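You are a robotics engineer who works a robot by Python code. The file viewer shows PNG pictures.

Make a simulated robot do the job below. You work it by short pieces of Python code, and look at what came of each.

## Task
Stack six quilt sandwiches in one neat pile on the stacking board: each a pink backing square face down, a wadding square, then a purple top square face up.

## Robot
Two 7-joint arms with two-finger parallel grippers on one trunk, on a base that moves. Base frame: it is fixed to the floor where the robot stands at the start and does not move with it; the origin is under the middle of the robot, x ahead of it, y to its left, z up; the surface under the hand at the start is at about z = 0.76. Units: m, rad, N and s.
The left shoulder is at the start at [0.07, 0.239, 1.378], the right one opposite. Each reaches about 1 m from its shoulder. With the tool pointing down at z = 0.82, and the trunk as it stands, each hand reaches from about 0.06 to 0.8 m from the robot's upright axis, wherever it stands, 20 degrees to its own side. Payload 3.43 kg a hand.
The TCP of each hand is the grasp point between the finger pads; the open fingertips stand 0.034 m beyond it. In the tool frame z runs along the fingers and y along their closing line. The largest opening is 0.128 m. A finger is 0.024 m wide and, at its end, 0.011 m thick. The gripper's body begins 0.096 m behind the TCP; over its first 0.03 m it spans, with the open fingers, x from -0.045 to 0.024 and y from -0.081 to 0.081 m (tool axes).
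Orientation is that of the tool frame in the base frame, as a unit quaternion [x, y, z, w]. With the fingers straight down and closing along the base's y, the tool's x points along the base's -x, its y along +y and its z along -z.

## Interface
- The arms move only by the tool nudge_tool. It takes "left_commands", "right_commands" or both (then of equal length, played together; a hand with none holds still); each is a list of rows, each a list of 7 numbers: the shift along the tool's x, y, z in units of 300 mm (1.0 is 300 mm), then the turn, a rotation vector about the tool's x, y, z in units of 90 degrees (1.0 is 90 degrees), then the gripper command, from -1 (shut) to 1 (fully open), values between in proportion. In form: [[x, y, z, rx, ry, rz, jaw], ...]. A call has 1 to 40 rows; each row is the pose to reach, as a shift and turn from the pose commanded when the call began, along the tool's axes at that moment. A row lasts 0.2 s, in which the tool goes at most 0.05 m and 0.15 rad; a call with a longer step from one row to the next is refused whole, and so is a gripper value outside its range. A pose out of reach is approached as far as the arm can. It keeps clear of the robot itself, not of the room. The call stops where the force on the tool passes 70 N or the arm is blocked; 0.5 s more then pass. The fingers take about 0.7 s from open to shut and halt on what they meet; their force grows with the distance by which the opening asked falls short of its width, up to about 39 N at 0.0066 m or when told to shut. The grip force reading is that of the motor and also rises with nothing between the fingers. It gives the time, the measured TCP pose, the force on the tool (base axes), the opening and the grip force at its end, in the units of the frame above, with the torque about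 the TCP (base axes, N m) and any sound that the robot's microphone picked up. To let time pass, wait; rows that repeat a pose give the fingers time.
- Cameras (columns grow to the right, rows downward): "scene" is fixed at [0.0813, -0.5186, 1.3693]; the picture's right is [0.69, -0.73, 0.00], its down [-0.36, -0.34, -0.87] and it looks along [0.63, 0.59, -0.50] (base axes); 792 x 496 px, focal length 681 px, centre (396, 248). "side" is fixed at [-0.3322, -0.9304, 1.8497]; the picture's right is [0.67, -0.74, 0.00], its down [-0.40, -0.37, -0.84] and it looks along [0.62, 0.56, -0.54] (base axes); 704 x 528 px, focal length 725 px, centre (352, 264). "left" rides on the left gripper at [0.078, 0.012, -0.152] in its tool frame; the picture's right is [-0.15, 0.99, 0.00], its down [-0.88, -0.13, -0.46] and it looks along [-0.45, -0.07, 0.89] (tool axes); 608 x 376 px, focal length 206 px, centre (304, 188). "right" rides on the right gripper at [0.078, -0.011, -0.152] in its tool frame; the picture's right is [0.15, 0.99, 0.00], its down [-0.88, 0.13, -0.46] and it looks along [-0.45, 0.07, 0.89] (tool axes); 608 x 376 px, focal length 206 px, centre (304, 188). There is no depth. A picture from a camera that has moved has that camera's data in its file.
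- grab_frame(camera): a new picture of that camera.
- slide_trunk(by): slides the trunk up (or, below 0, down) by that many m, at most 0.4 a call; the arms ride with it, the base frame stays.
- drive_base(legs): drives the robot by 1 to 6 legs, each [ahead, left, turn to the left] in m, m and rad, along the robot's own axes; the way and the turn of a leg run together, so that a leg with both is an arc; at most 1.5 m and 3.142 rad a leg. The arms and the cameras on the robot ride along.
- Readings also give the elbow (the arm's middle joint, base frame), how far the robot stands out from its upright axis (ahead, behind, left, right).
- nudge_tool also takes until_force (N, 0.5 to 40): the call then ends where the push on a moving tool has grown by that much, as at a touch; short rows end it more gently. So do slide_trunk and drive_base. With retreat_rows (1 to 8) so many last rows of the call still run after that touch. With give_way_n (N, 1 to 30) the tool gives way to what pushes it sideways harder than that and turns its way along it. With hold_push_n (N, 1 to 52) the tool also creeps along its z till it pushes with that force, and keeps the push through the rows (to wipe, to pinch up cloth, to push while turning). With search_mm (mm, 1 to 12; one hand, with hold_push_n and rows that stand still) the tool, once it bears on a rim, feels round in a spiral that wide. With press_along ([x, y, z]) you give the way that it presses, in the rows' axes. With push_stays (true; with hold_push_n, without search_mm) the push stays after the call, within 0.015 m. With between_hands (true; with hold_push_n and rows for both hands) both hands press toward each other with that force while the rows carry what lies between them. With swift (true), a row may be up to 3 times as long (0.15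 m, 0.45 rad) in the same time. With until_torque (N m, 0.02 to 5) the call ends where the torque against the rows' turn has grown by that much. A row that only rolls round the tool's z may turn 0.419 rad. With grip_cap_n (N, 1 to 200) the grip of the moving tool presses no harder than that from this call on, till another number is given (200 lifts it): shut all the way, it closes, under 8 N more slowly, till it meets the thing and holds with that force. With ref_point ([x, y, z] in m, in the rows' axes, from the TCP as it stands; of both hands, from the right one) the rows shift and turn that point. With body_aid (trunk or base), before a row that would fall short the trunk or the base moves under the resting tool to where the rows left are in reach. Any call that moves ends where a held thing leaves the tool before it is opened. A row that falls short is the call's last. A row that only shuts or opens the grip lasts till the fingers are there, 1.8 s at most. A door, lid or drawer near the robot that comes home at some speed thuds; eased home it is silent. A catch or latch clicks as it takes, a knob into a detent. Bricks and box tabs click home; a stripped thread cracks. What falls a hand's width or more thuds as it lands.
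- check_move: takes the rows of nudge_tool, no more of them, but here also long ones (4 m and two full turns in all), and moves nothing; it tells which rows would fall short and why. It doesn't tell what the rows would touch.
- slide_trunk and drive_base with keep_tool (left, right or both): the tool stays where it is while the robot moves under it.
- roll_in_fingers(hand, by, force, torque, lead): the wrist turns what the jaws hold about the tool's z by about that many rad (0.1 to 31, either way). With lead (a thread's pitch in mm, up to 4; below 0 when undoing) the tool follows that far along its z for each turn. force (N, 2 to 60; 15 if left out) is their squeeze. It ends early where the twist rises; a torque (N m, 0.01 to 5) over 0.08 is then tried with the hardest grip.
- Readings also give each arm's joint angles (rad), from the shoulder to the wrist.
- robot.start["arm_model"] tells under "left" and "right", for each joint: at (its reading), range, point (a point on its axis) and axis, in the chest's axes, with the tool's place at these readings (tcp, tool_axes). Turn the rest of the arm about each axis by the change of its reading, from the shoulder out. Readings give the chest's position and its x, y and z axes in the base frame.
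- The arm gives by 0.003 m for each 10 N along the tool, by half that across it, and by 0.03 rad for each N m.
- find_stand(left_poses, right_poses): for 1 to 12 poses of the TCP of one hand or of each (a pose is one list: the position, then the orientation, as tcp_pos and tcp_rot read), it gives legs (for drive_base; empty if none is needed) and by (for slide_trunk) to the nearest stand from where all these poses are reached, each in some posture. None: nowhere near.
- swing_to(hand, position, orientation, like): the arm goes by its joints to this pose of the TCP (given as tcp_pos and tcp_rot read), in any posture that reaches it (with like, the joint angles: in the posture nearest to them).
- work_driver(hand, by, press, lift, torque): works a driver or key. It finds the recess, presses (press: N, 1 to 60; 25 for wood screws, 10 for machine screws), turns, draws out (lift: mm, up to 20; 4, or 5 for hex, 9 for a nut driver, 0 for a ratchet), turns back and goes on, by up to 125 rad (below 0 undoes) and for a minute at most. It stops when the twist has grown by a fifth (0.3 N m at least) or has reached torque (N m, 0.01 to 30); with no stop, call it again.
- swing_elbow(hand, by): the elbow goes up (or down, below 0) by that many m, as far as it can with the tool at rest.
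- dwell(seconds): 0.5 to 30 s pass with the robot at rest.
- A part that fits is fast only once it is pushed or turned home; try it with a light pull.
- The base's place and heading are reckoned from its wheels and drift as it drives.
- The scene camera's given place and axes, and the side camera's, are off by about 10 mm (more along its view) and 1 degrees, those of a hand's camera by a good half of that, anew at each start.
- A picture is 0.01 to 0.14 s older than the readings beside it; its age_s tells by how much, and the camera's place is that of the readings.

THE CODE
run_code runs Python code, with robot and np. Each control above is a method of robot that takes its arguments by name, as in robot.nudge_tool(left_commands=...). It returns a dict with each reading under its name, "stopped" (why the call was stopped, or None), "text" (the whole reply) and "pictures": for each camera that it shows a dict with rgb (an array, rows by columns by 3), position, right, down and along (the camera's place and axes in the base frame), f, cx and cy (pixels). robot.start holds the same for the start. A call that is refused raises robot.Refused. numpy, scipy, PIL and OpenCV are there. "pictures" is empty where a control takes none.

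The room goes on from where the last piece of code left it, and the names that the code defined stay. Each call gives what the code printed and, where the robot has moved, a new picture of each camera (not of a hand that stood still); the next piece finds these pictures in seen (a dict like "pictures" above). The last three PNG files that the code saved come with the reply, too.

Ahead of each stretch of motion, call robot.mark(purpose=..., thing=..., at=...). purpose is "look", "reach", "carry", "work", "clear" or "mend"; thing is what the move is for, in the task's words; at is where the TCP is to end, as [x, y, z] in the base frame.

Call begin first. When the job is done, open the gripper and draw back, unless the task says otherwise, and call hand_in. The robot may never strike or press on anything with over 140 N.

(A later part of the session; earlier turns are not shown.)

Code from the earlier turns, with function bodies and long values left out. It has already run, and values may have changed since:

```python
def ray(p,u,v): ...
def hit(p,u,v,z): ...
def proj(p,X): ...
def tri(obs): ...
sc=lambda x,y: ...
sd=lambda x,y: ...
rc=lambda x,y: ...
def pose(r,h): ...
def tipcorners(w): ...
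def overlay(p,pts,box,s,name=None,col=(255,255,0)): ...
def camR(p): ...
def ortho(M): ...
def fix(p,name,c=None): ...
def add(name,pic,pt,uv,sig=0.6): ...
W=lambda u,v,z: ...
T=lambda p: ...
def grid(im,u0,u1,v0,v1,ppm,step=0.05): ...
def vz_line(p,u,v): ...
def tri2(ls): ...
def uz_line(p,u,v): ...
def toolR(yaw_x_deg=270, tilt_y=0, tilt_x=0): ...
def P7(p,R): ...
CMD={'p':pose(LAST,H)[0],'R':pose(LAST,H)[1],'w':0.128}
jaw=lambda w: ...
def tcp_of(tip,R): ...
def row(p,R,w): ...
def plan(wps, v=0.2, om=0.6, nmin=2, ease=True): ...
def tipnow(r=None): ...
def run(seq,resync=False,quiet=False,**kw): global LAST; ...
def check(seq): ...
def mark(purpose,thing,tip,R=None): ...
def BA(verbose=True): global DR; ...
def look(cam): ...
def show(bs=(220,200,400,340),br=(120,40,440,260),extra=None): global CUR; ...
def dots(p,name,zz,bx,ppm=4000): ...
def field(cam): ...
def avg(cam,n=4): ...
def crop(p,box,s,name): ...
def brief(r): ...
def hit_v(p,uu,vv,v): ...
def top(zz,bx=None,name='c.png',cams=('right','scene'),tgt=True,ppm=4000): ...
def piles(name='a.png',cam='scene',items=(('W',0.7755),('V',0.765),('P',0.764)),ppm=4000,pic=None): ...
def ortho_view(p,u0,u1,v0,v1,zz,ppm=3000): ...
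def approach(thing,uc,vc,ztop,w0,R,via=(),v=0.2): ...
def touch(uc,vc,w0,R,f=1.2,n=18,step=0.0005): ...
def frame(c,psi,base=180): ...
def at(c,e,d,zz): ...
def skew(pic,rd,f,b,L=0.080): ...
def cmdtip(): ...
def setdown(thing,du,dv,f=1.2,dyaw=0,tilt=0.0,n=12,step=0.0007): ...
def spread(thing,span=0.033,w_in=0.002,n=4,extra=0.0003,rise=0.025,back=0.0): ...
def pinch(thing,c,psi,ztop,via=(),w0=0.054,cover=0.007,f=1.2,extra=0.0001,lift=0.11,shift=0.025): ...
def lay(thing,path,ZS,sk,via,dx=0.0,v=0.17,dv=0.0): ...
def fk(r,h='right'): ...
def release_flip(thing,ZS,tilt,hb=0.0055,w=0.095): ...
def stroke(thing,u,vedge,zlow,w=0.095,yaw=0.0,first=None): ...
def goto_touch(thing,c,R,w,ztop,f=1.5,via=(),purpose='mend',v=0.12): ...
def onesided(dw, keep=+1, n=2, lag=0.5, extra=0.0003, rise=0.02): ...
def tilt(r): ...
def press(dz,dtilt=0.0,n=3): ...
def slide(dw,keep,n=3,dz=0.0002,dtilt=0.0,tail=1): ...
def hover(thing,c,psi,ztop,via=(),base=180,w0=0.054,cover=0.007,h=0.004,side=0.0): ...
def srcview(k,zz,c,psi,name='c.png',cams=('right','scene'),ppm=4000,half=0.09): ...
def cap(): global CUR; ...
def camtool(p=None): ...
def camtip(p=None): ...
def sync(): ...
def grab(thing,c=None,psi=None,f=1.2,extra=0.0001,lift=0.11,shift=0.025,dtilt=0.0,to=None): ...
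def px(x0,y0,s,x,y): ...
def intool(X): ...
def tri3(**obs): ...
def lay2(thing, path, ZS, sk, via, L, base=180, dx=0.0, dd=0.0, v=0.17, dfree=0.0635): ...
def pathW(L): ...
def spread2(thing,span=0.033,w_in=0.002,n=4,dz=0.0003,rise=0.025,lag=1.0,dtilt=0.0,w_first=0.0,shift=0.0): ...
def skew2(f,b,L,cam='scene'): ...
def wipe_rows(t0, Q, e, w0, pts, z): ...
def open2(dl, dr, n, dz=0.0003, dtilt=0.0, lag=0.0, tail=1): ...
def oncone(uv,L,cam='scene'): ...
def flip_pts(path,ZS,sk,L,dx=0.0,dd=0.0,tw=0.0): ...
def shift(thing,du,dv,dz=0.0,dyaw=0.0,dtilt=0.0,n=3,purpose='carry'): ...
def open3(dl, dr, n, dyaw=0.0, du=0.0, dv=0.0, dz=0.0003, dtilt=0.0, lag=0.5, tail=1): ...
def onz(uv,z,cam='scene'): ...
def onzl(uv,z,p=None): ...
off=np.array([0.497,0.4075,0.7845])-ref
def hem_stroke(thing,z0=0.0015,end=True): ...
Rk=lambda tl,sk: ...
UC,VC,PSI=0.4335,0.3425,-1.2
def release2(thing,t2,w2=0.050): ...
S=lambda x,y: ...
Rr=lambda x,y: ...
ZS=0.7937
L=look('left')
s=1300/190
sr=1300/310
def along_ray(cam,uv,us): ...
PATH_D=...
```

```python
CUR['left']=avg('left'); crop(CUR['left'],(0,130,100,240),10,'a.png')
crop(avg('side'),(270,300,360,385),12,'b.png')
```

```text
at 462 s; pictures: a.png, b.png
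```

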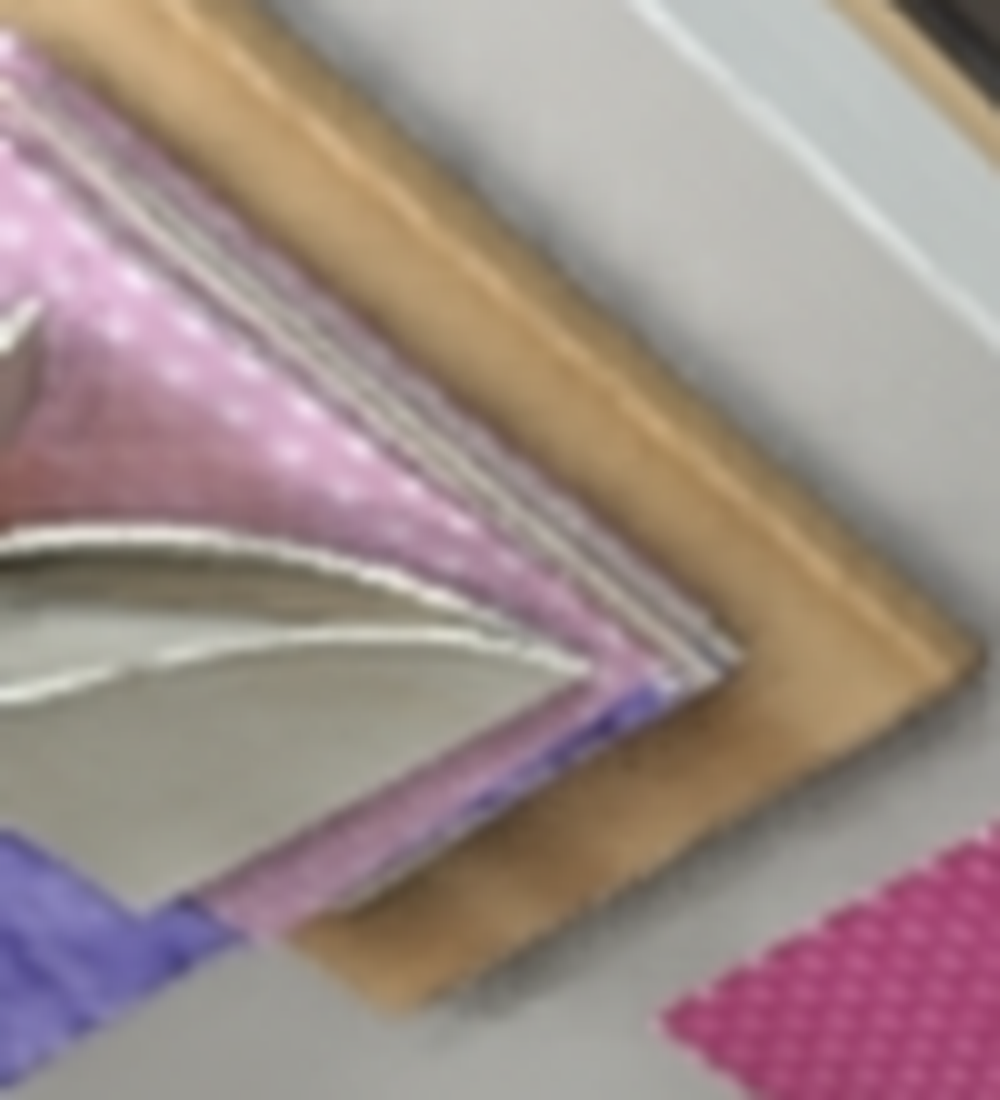

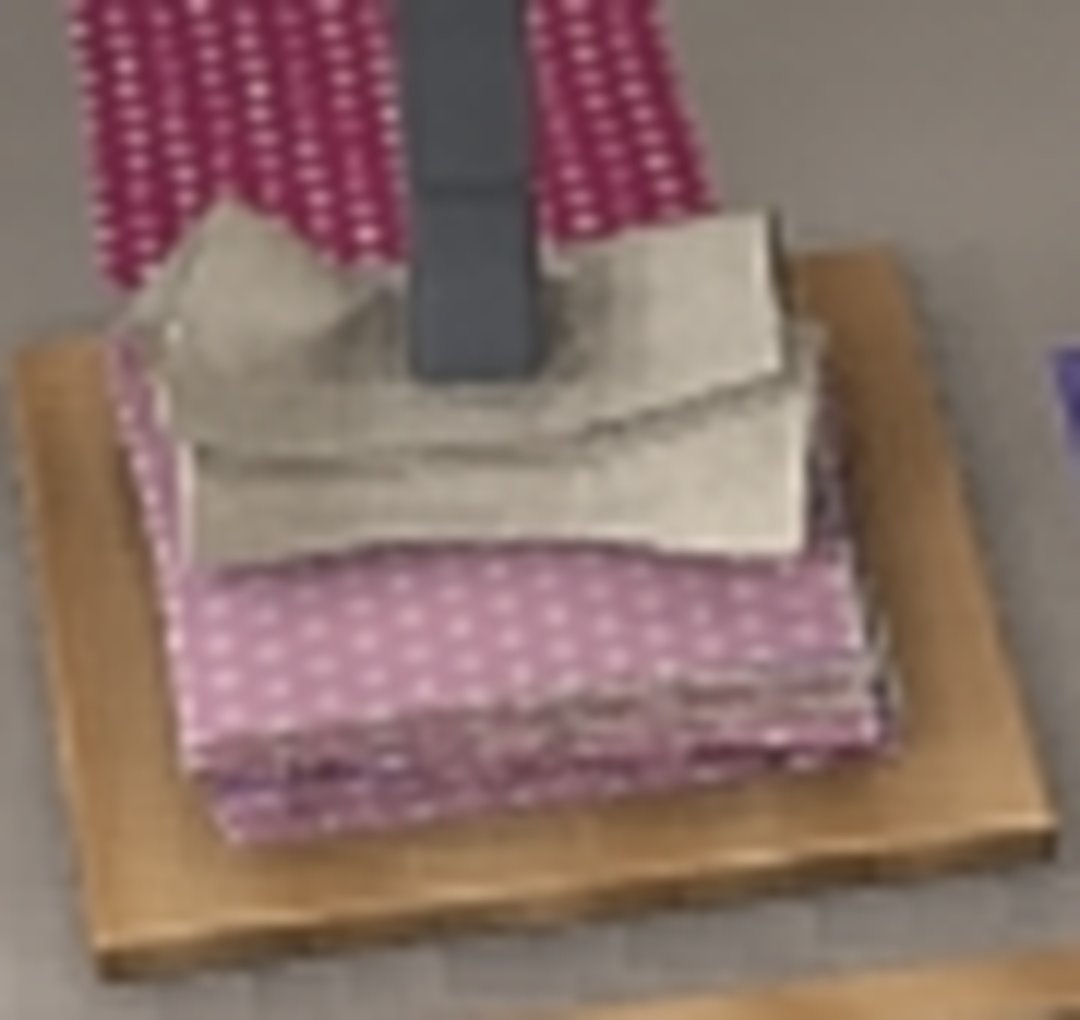

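```python
for z in (0.794,0.797,0.800,0.803):
    print(z,(onzl(px(0,130,10,38,300),z)+off).round(4), onz(px(240,260,7,288,712),z))
sync(); yaw=180+PSI-4.3
rows=[(0.4320,0.3405,0.028,13),(0.4320,0.3420,0.022,11),(0.4322,0.3410,0.016,7),(0.4322,0.3390,0.0115,3)]
seq=[(tcp_of((u,v,ZS+h),toolR(yaw,tilt_x=t)),toolR(yaw,tilt_x=t),0.0) for u,v,h,t in rows]
mark('carry','wadding square',(0.4322,0.339,ZS+0.0115),seq[-1][1])
r=run(seq); print(camtip().round(4))
show((240,280,420,420),(190,70,450,270)); top(ZS+0.001)
```

```text
0.794 [0.379  0.3099 0.794 ] [0.3725 0.3266 0.794 ]
0.797 [0.3744 0.3111 0.797 ] [0.3725 0.3229 0.797 ]
0.8 [0.3699 0.3123 0.8   ] [0.3726 0.3193 0.8   ]
0.803 [0.3653 0.3135 0.803 ] [0.3727 0.3157 0.803 ]
t 463.3 tip [0.4327 0.3408 0.803 ] F [-0.08  0.44  0.2 ] w 0.0067 g 19.3 elb [0.66 0.15 1.22] chz 1.3725 stop  []
[0.4322 0.3405 0.8043]
at 463 s; pictures: scene, right, side, a.png, b.png, c.png
```

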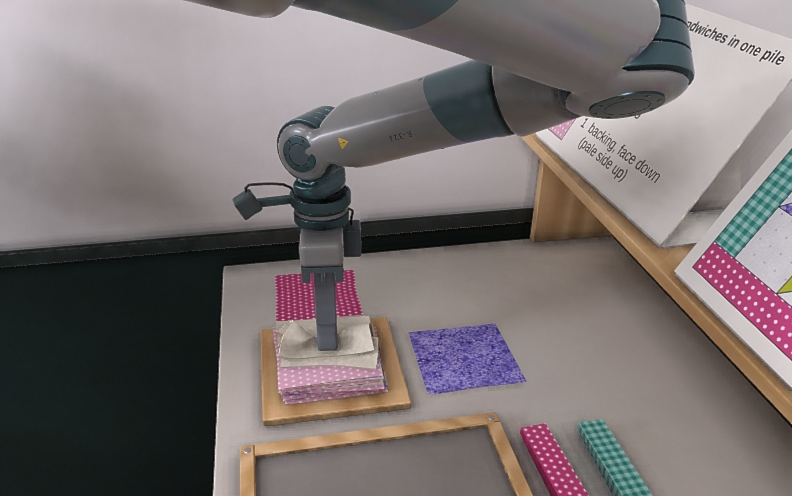

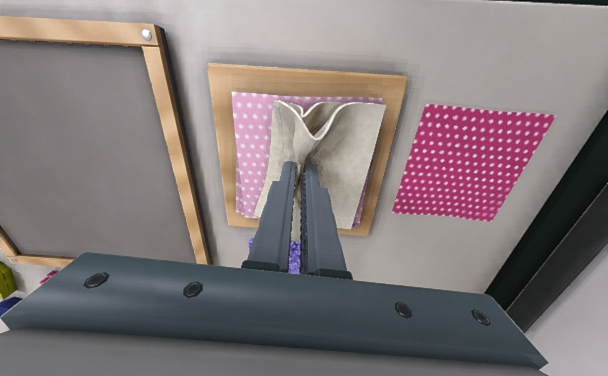

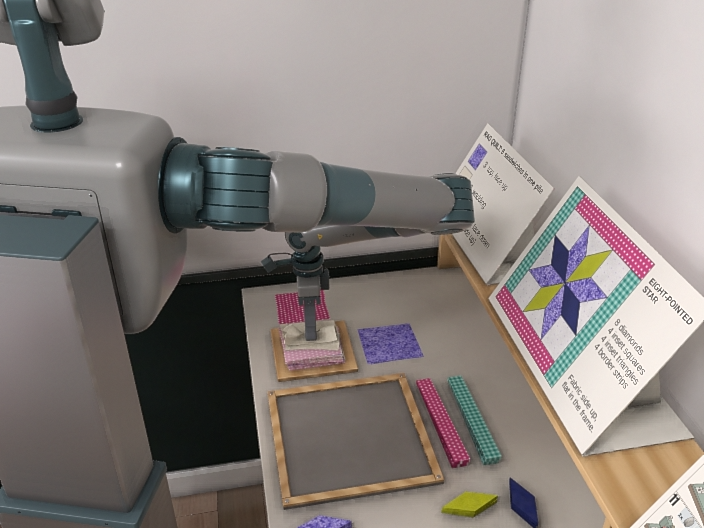

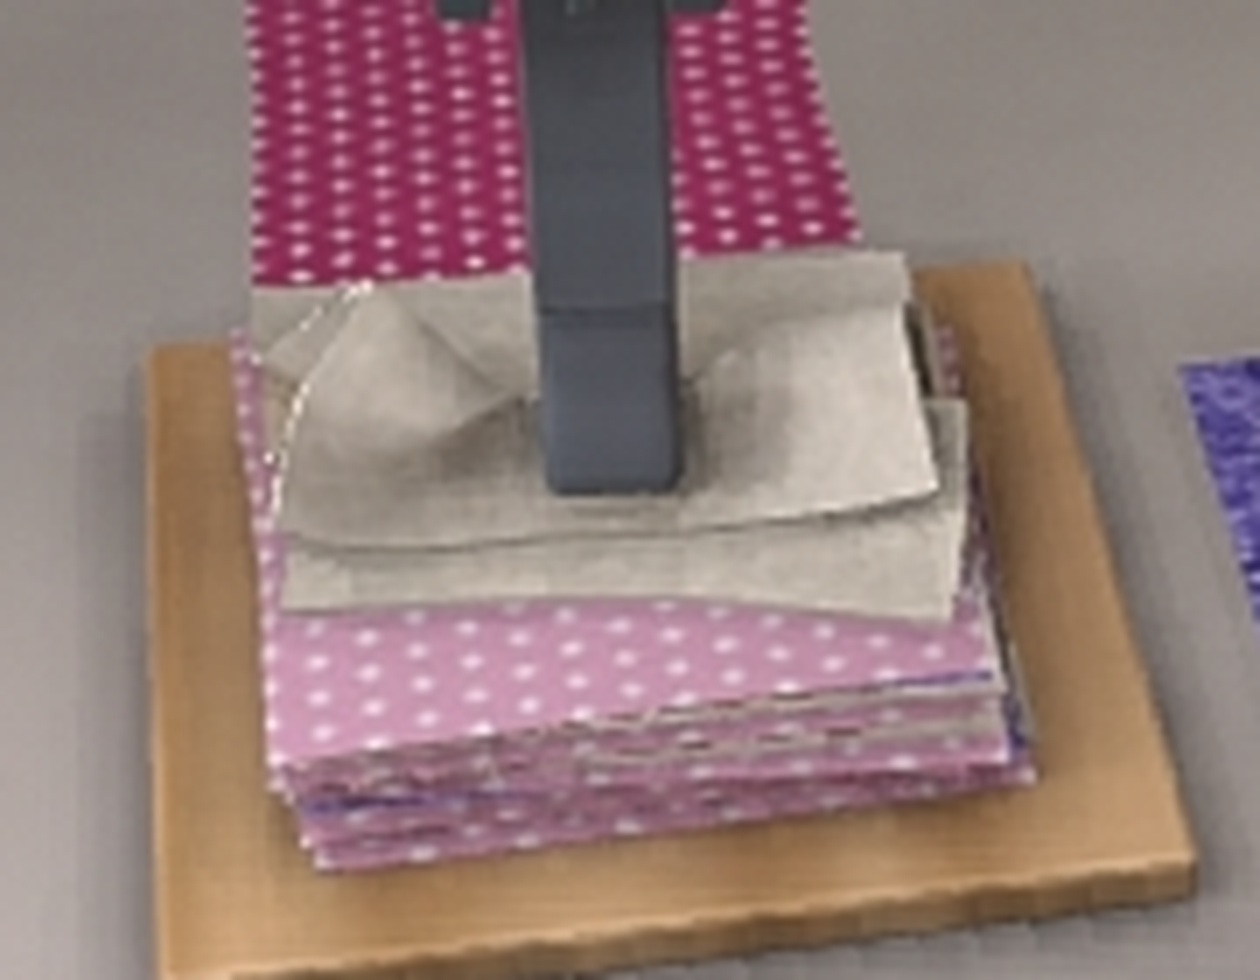

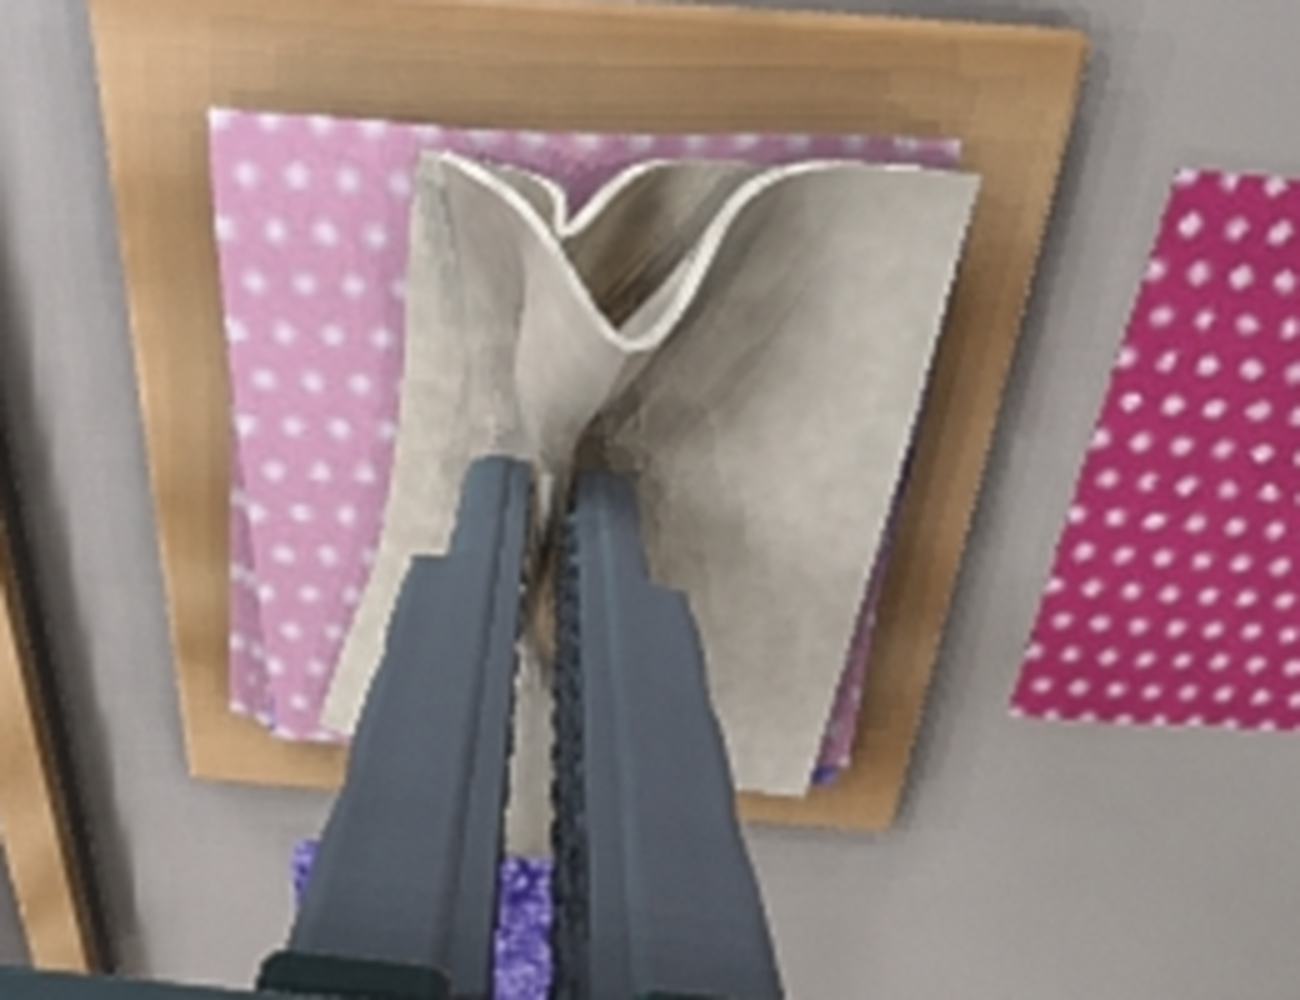

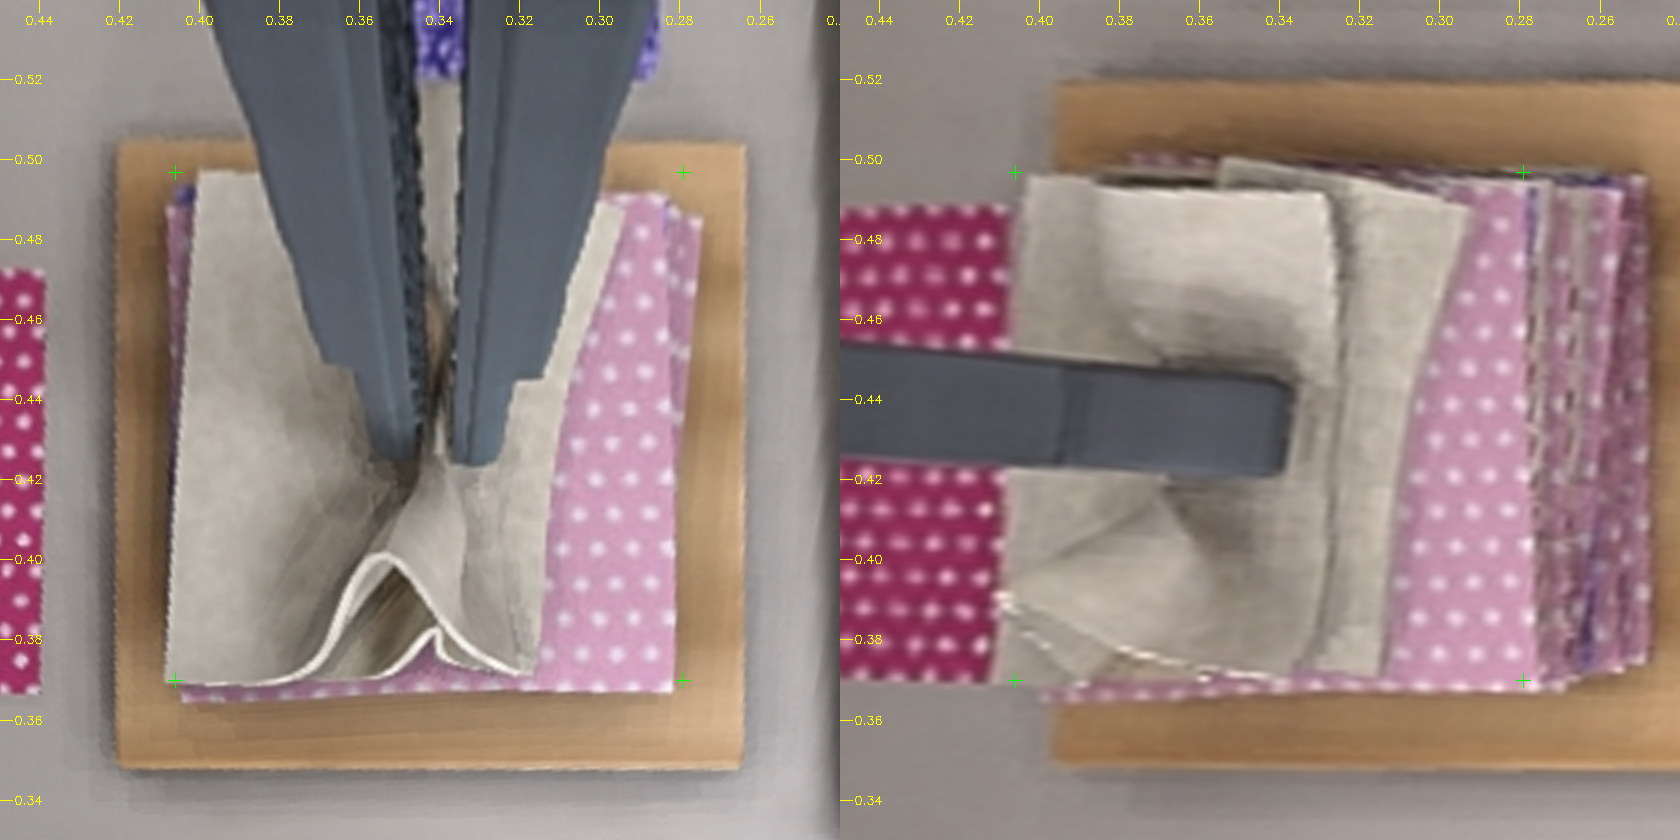

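```python
sync()
r=setdown('wadding square',0.0005,0.0,f=1.5,tilt=-2.9,n=14); print(tilt(r),camtip().round(4))
if r['stopped']:
    CMD['w']=0.0065
    r=run(open2(0.001,0.031,9,dz=0.0004,lag=0.5)); print(tilt(r),camtip().round(4))
show((240,280,420,420),(190,70,450,270)); top(ZS+0.002)
```

```text
t 464.9 tip [0.4331 0.3397 0.8039] F [-0.26  1.18  0.3 ] w 0.0066 g 19.3 elb [0.67 0.14 1.22] chz 1.3721 stop stopped in row 3 (right hand): the force on the tool changed by as muc []
(np.float64(0.11), np.float64(0.04)) [0.4328 0.3389 0.8042]
t 467.7 tip [0.4312 0.3246 0.8029] F [-0.36 -1.02  1.1 ] w 0.0386 g 0.1 elb [0.67 0.14 1.22] chz 1.3722 stop  []
(np.float64(0.15), np.float64(-0.07)) [0.4318 0.3237 0.8044]
at 468 s; pictures: scene, right, side, a.png, b.png, c.png
```

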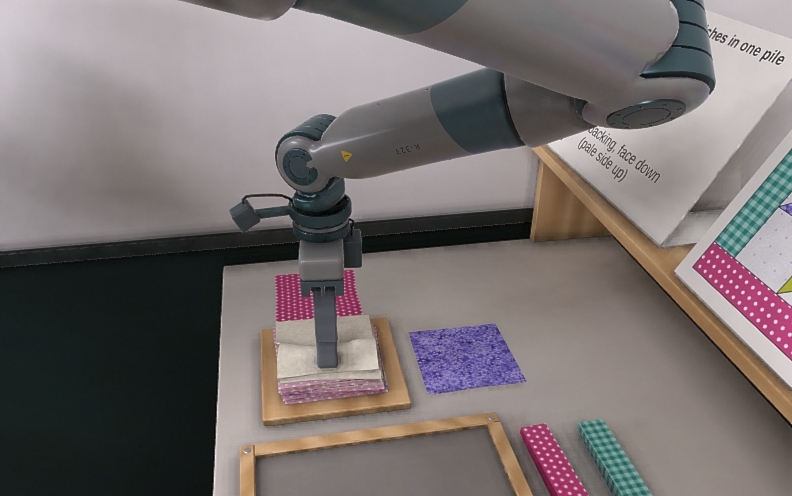

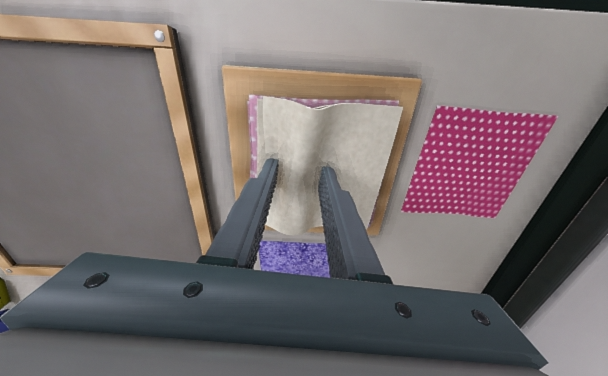

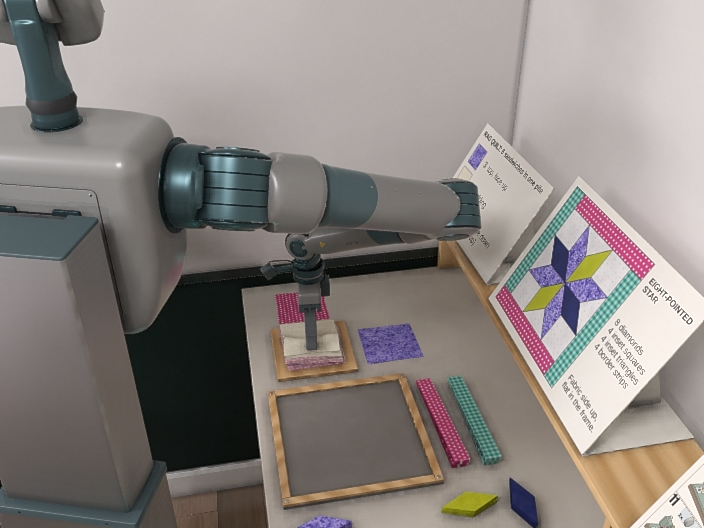

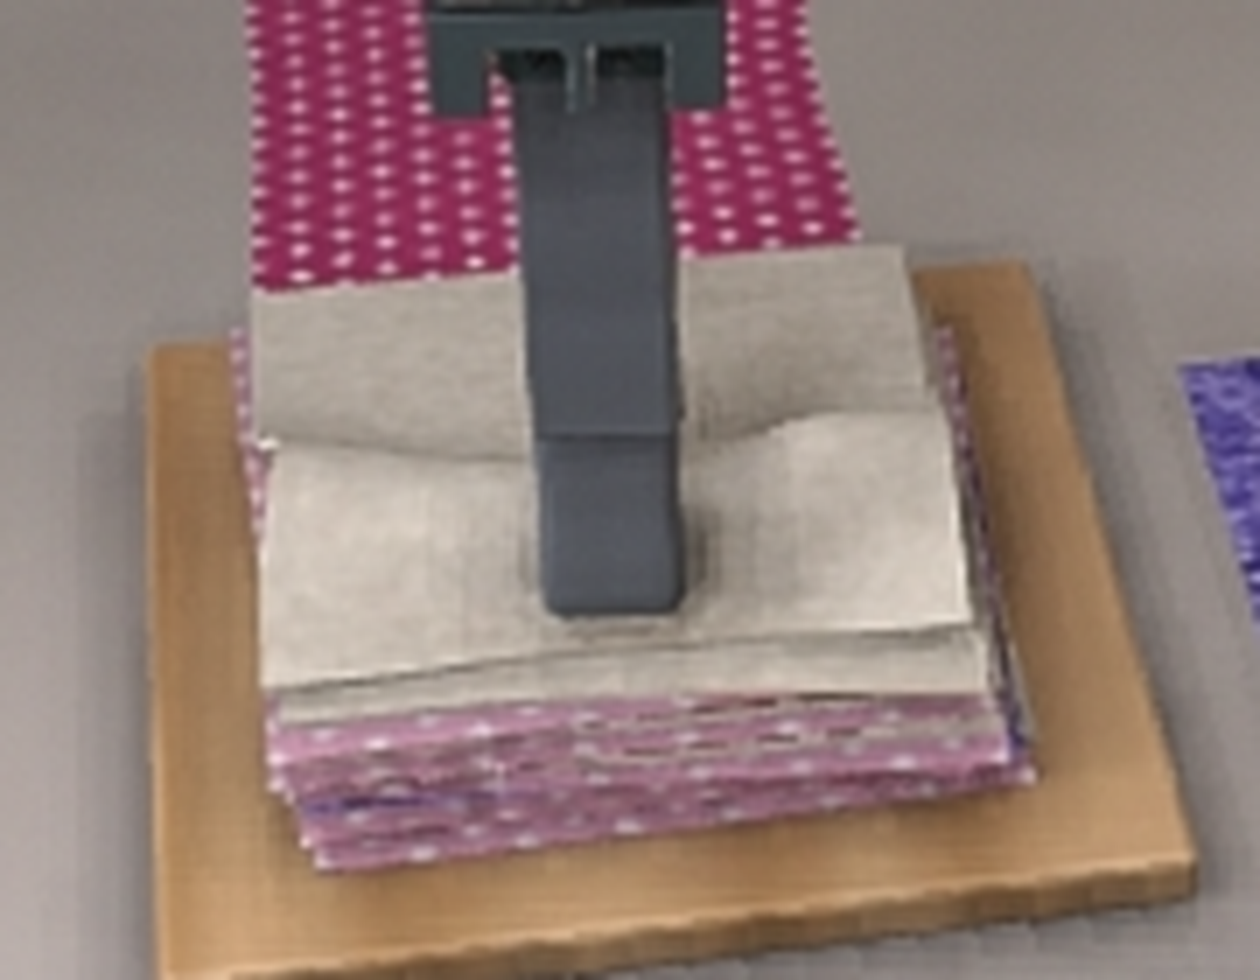

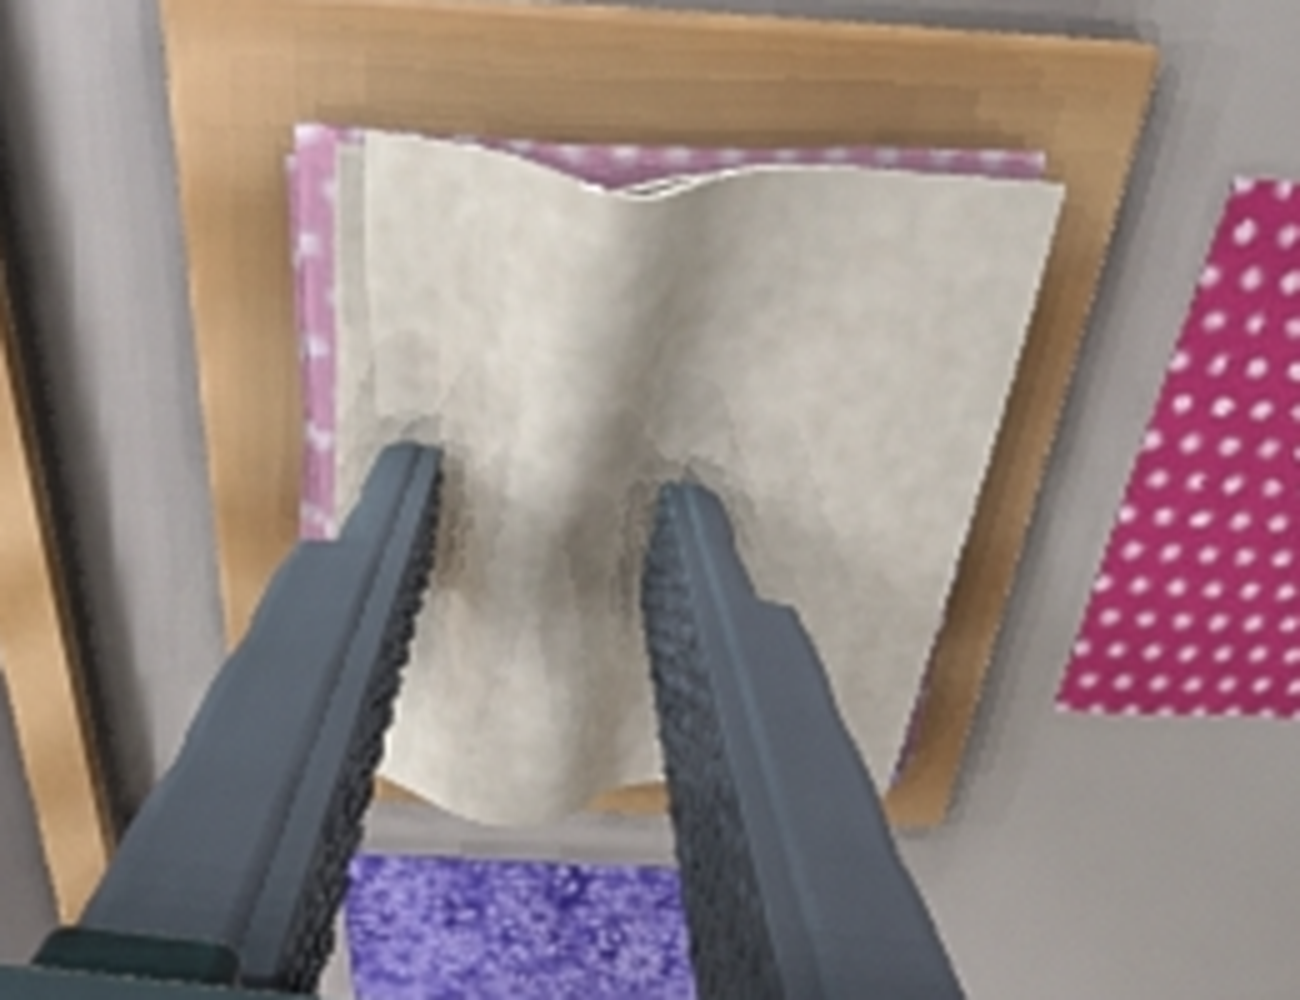

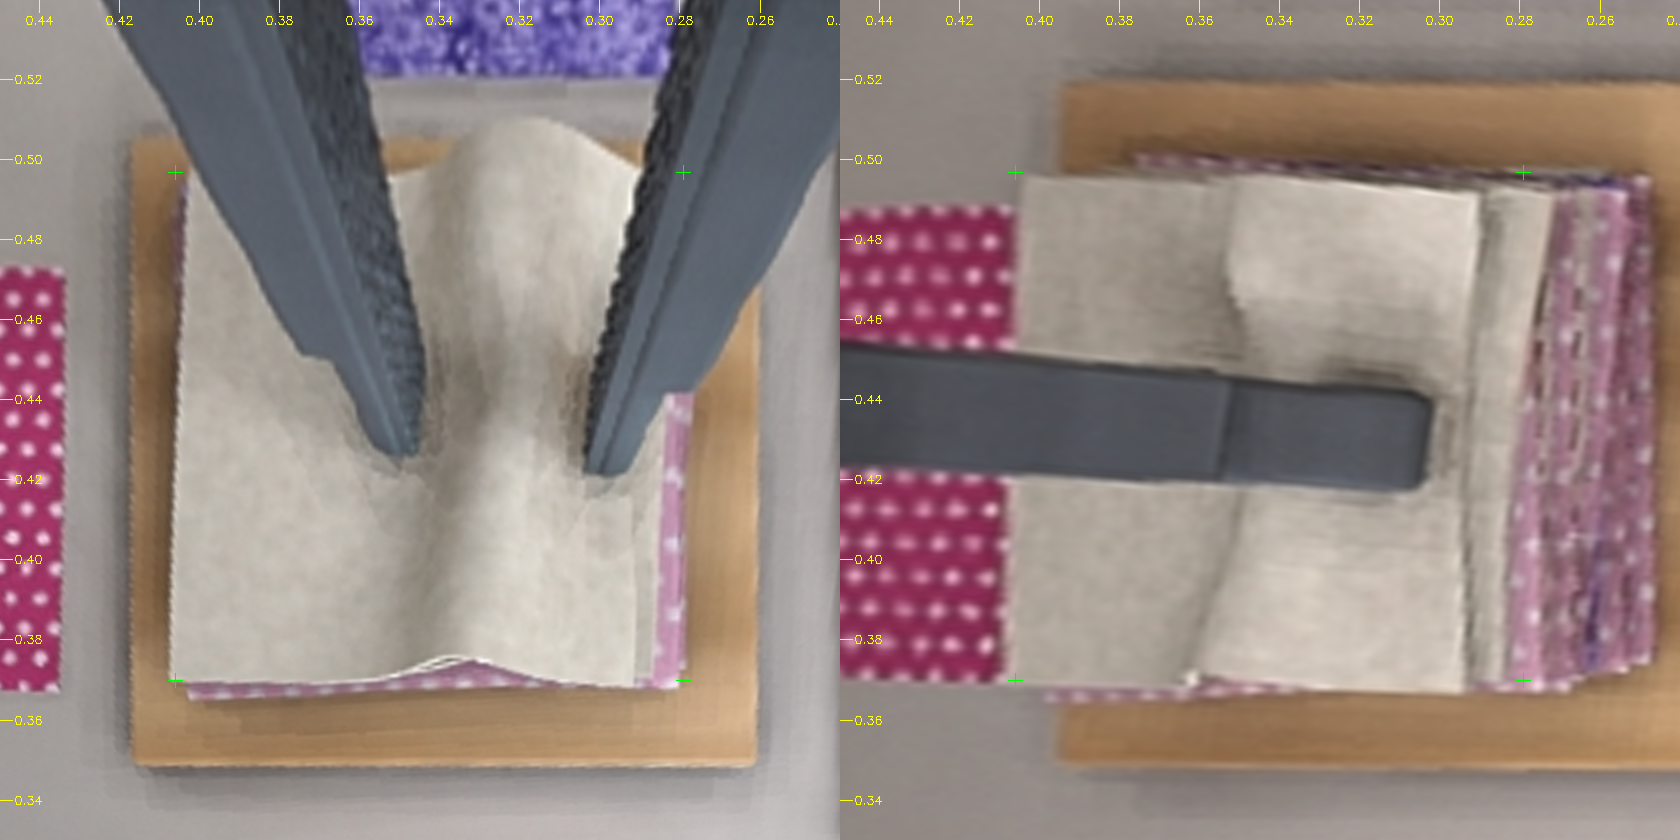

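```python
sync(); t0=cmdtip(); Q=toolR(180+PSI-3.0,tilt_x=0.1); e=T(Q[:,1])[:2]; seq=[]
for k in range(1,6):
    a=min(k,4)/4; b=min(max(k-0.5,0),4)/4
    seq.append((tcp_of(at(t0,e,-0.005*a,t0[2]-0.003*a),Q),Q,0.0385+0.0155*b))
mark('work','wadding square',T(seq[-1][0]+0.034*Q[:,2]),Q)
r=run(seq); print(tilt(r),camtip().round(4))
show((240,280,420,420),(190,70,450,270)); top(ZS+0.003)
```

```text
t 469.5 tip [0.4316 0.3202 0.8003] F [ 0.6  0.2 -0.3] w 0.0538 g 0.1 elb [0.67 0.13 1.22] chz 1.3722 stop  []
(np.float64(-0.25), np.float64(0.03)) [0.4302 0.3187 0.8002]
at 470 s; pictures: scene, right, side, a.png, b.png, c.png
```

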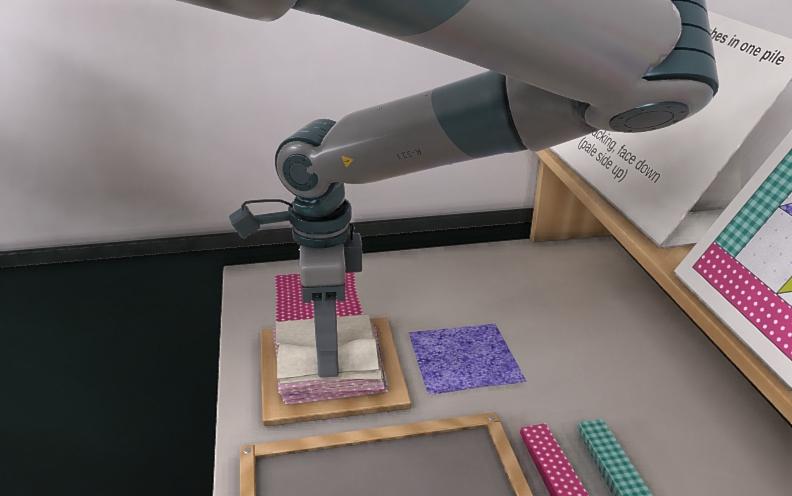

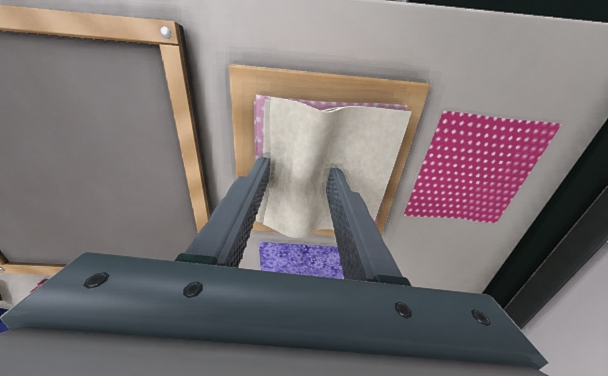

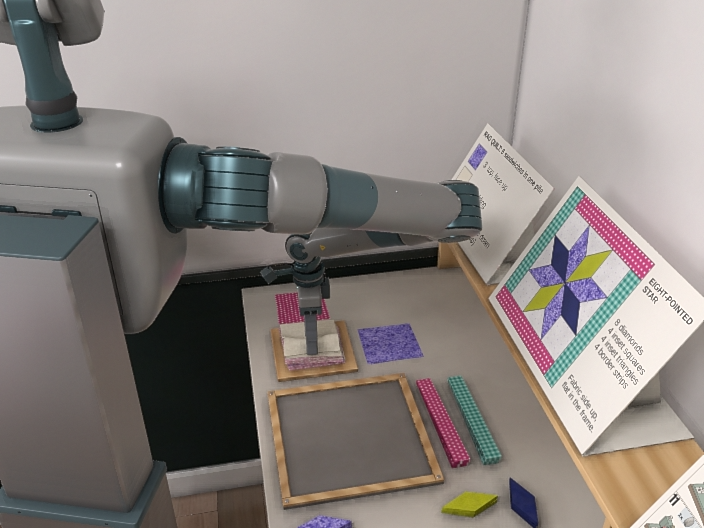

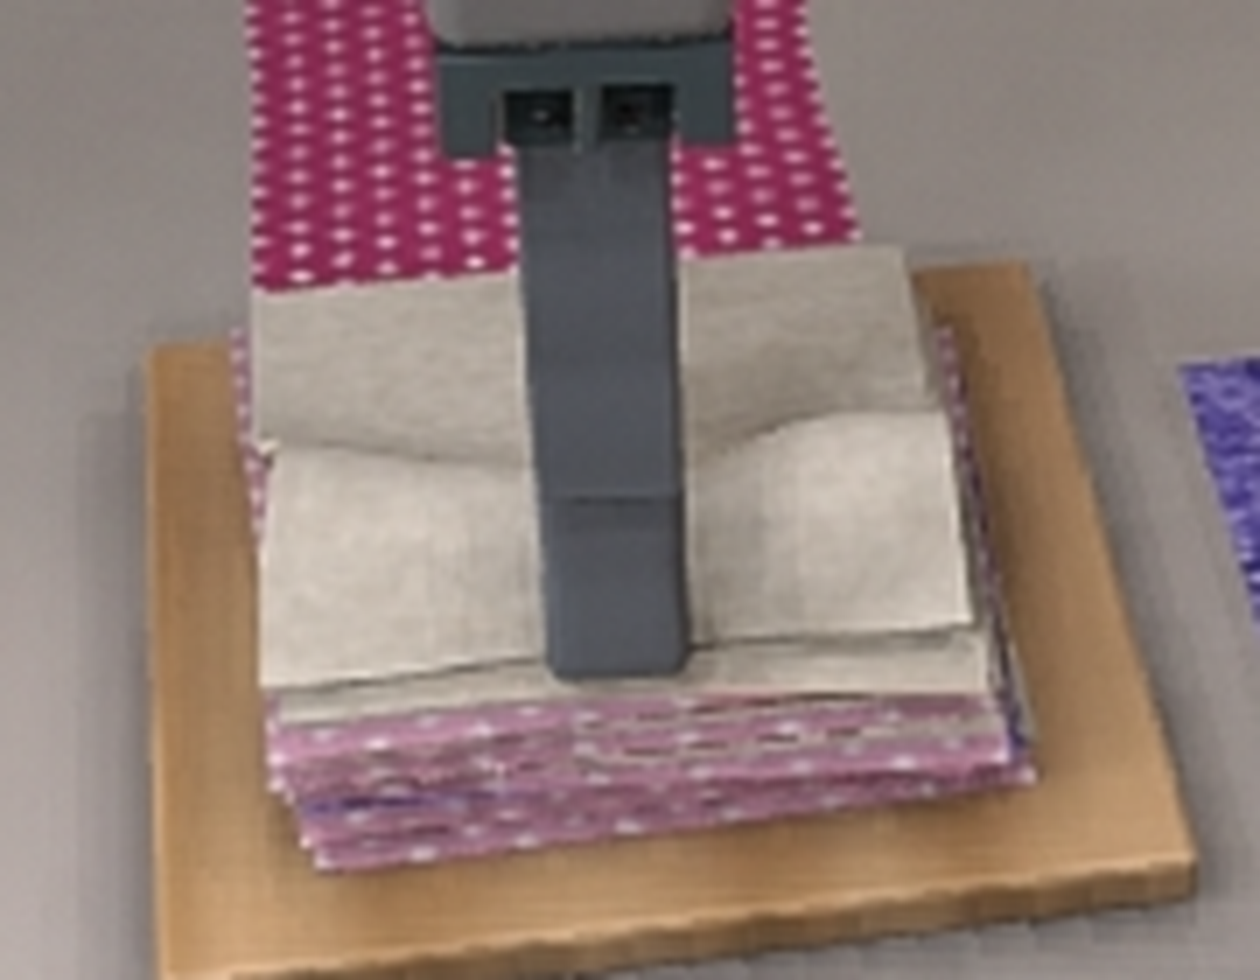

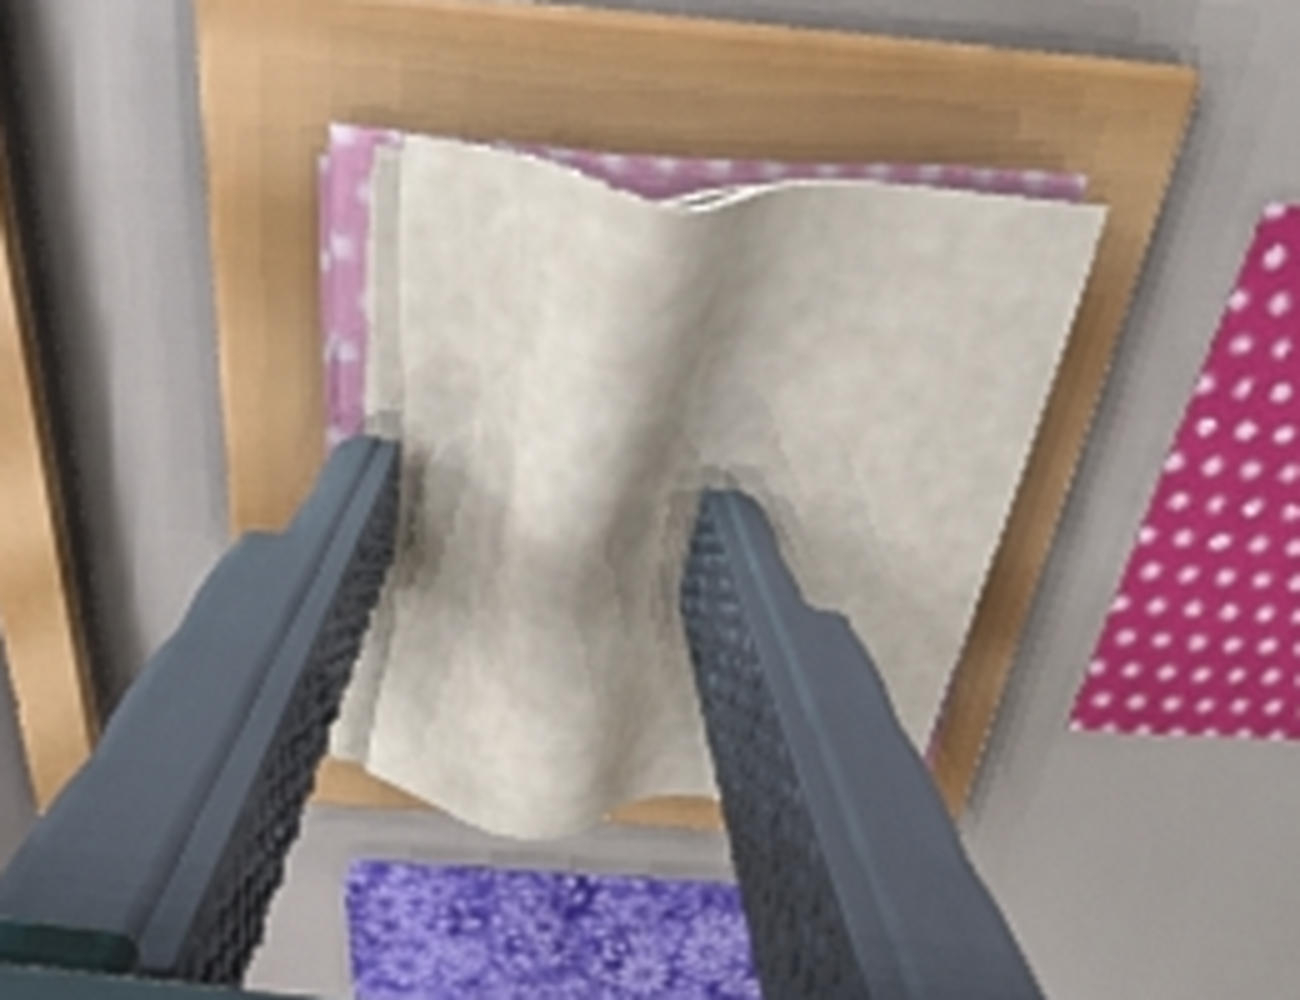

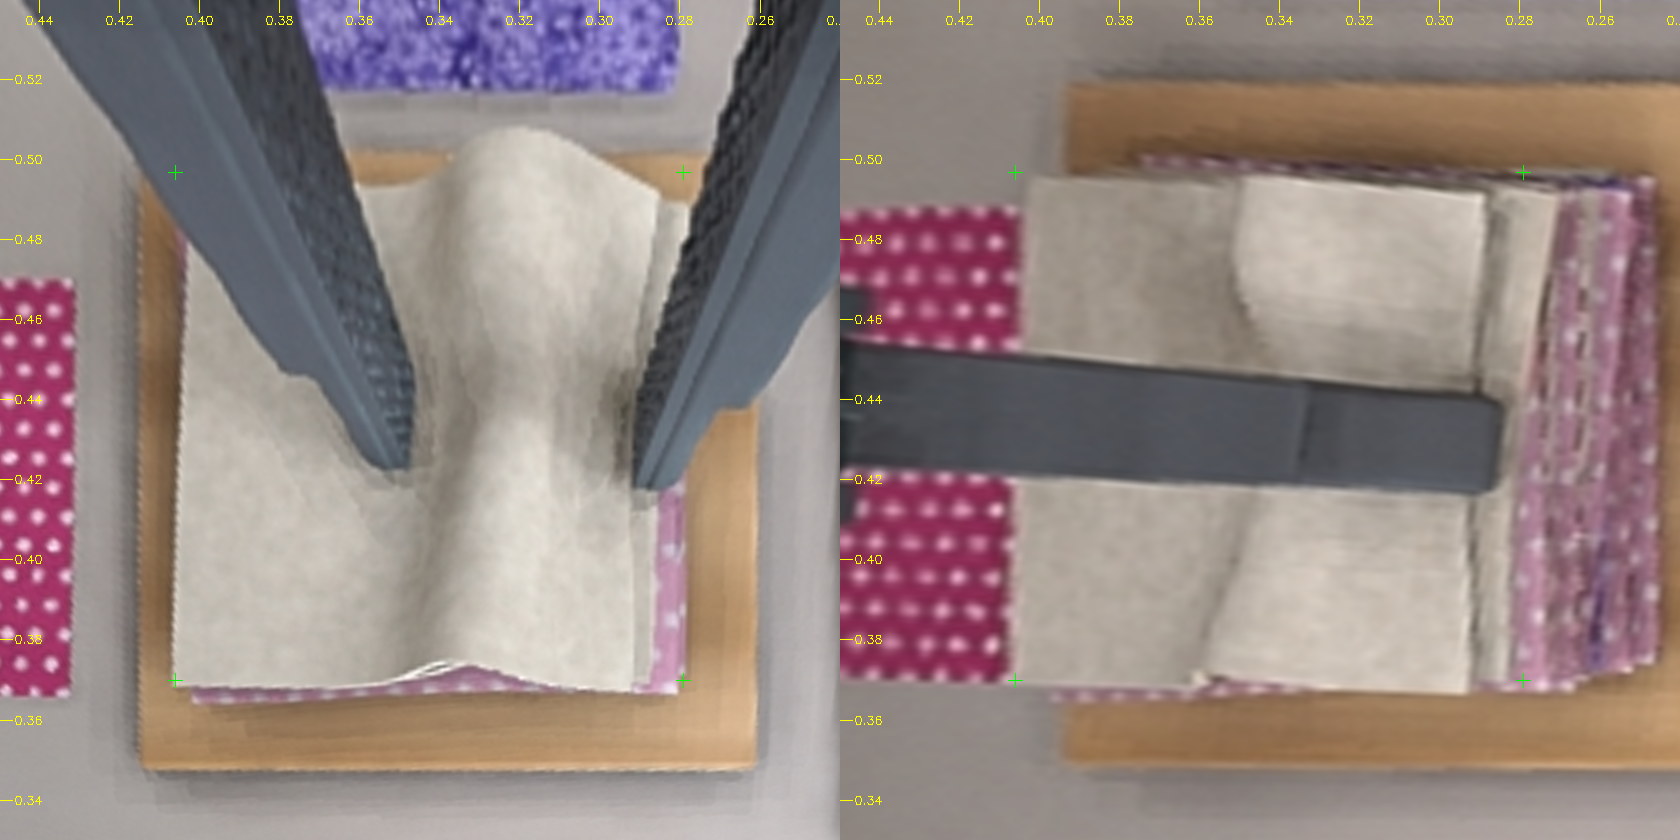

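```python
CUR['left']=avg('left'); crop(CUR['left'],(0,130,90,230),12,'a.png')
crop(avg('right'),(280,85,380,135),12,'b.png')
crop(avg('scene'),(265,305,395,400),10,'c.png')
```

```text
at 470 s; pictures: a.png, b.png, c.png
```

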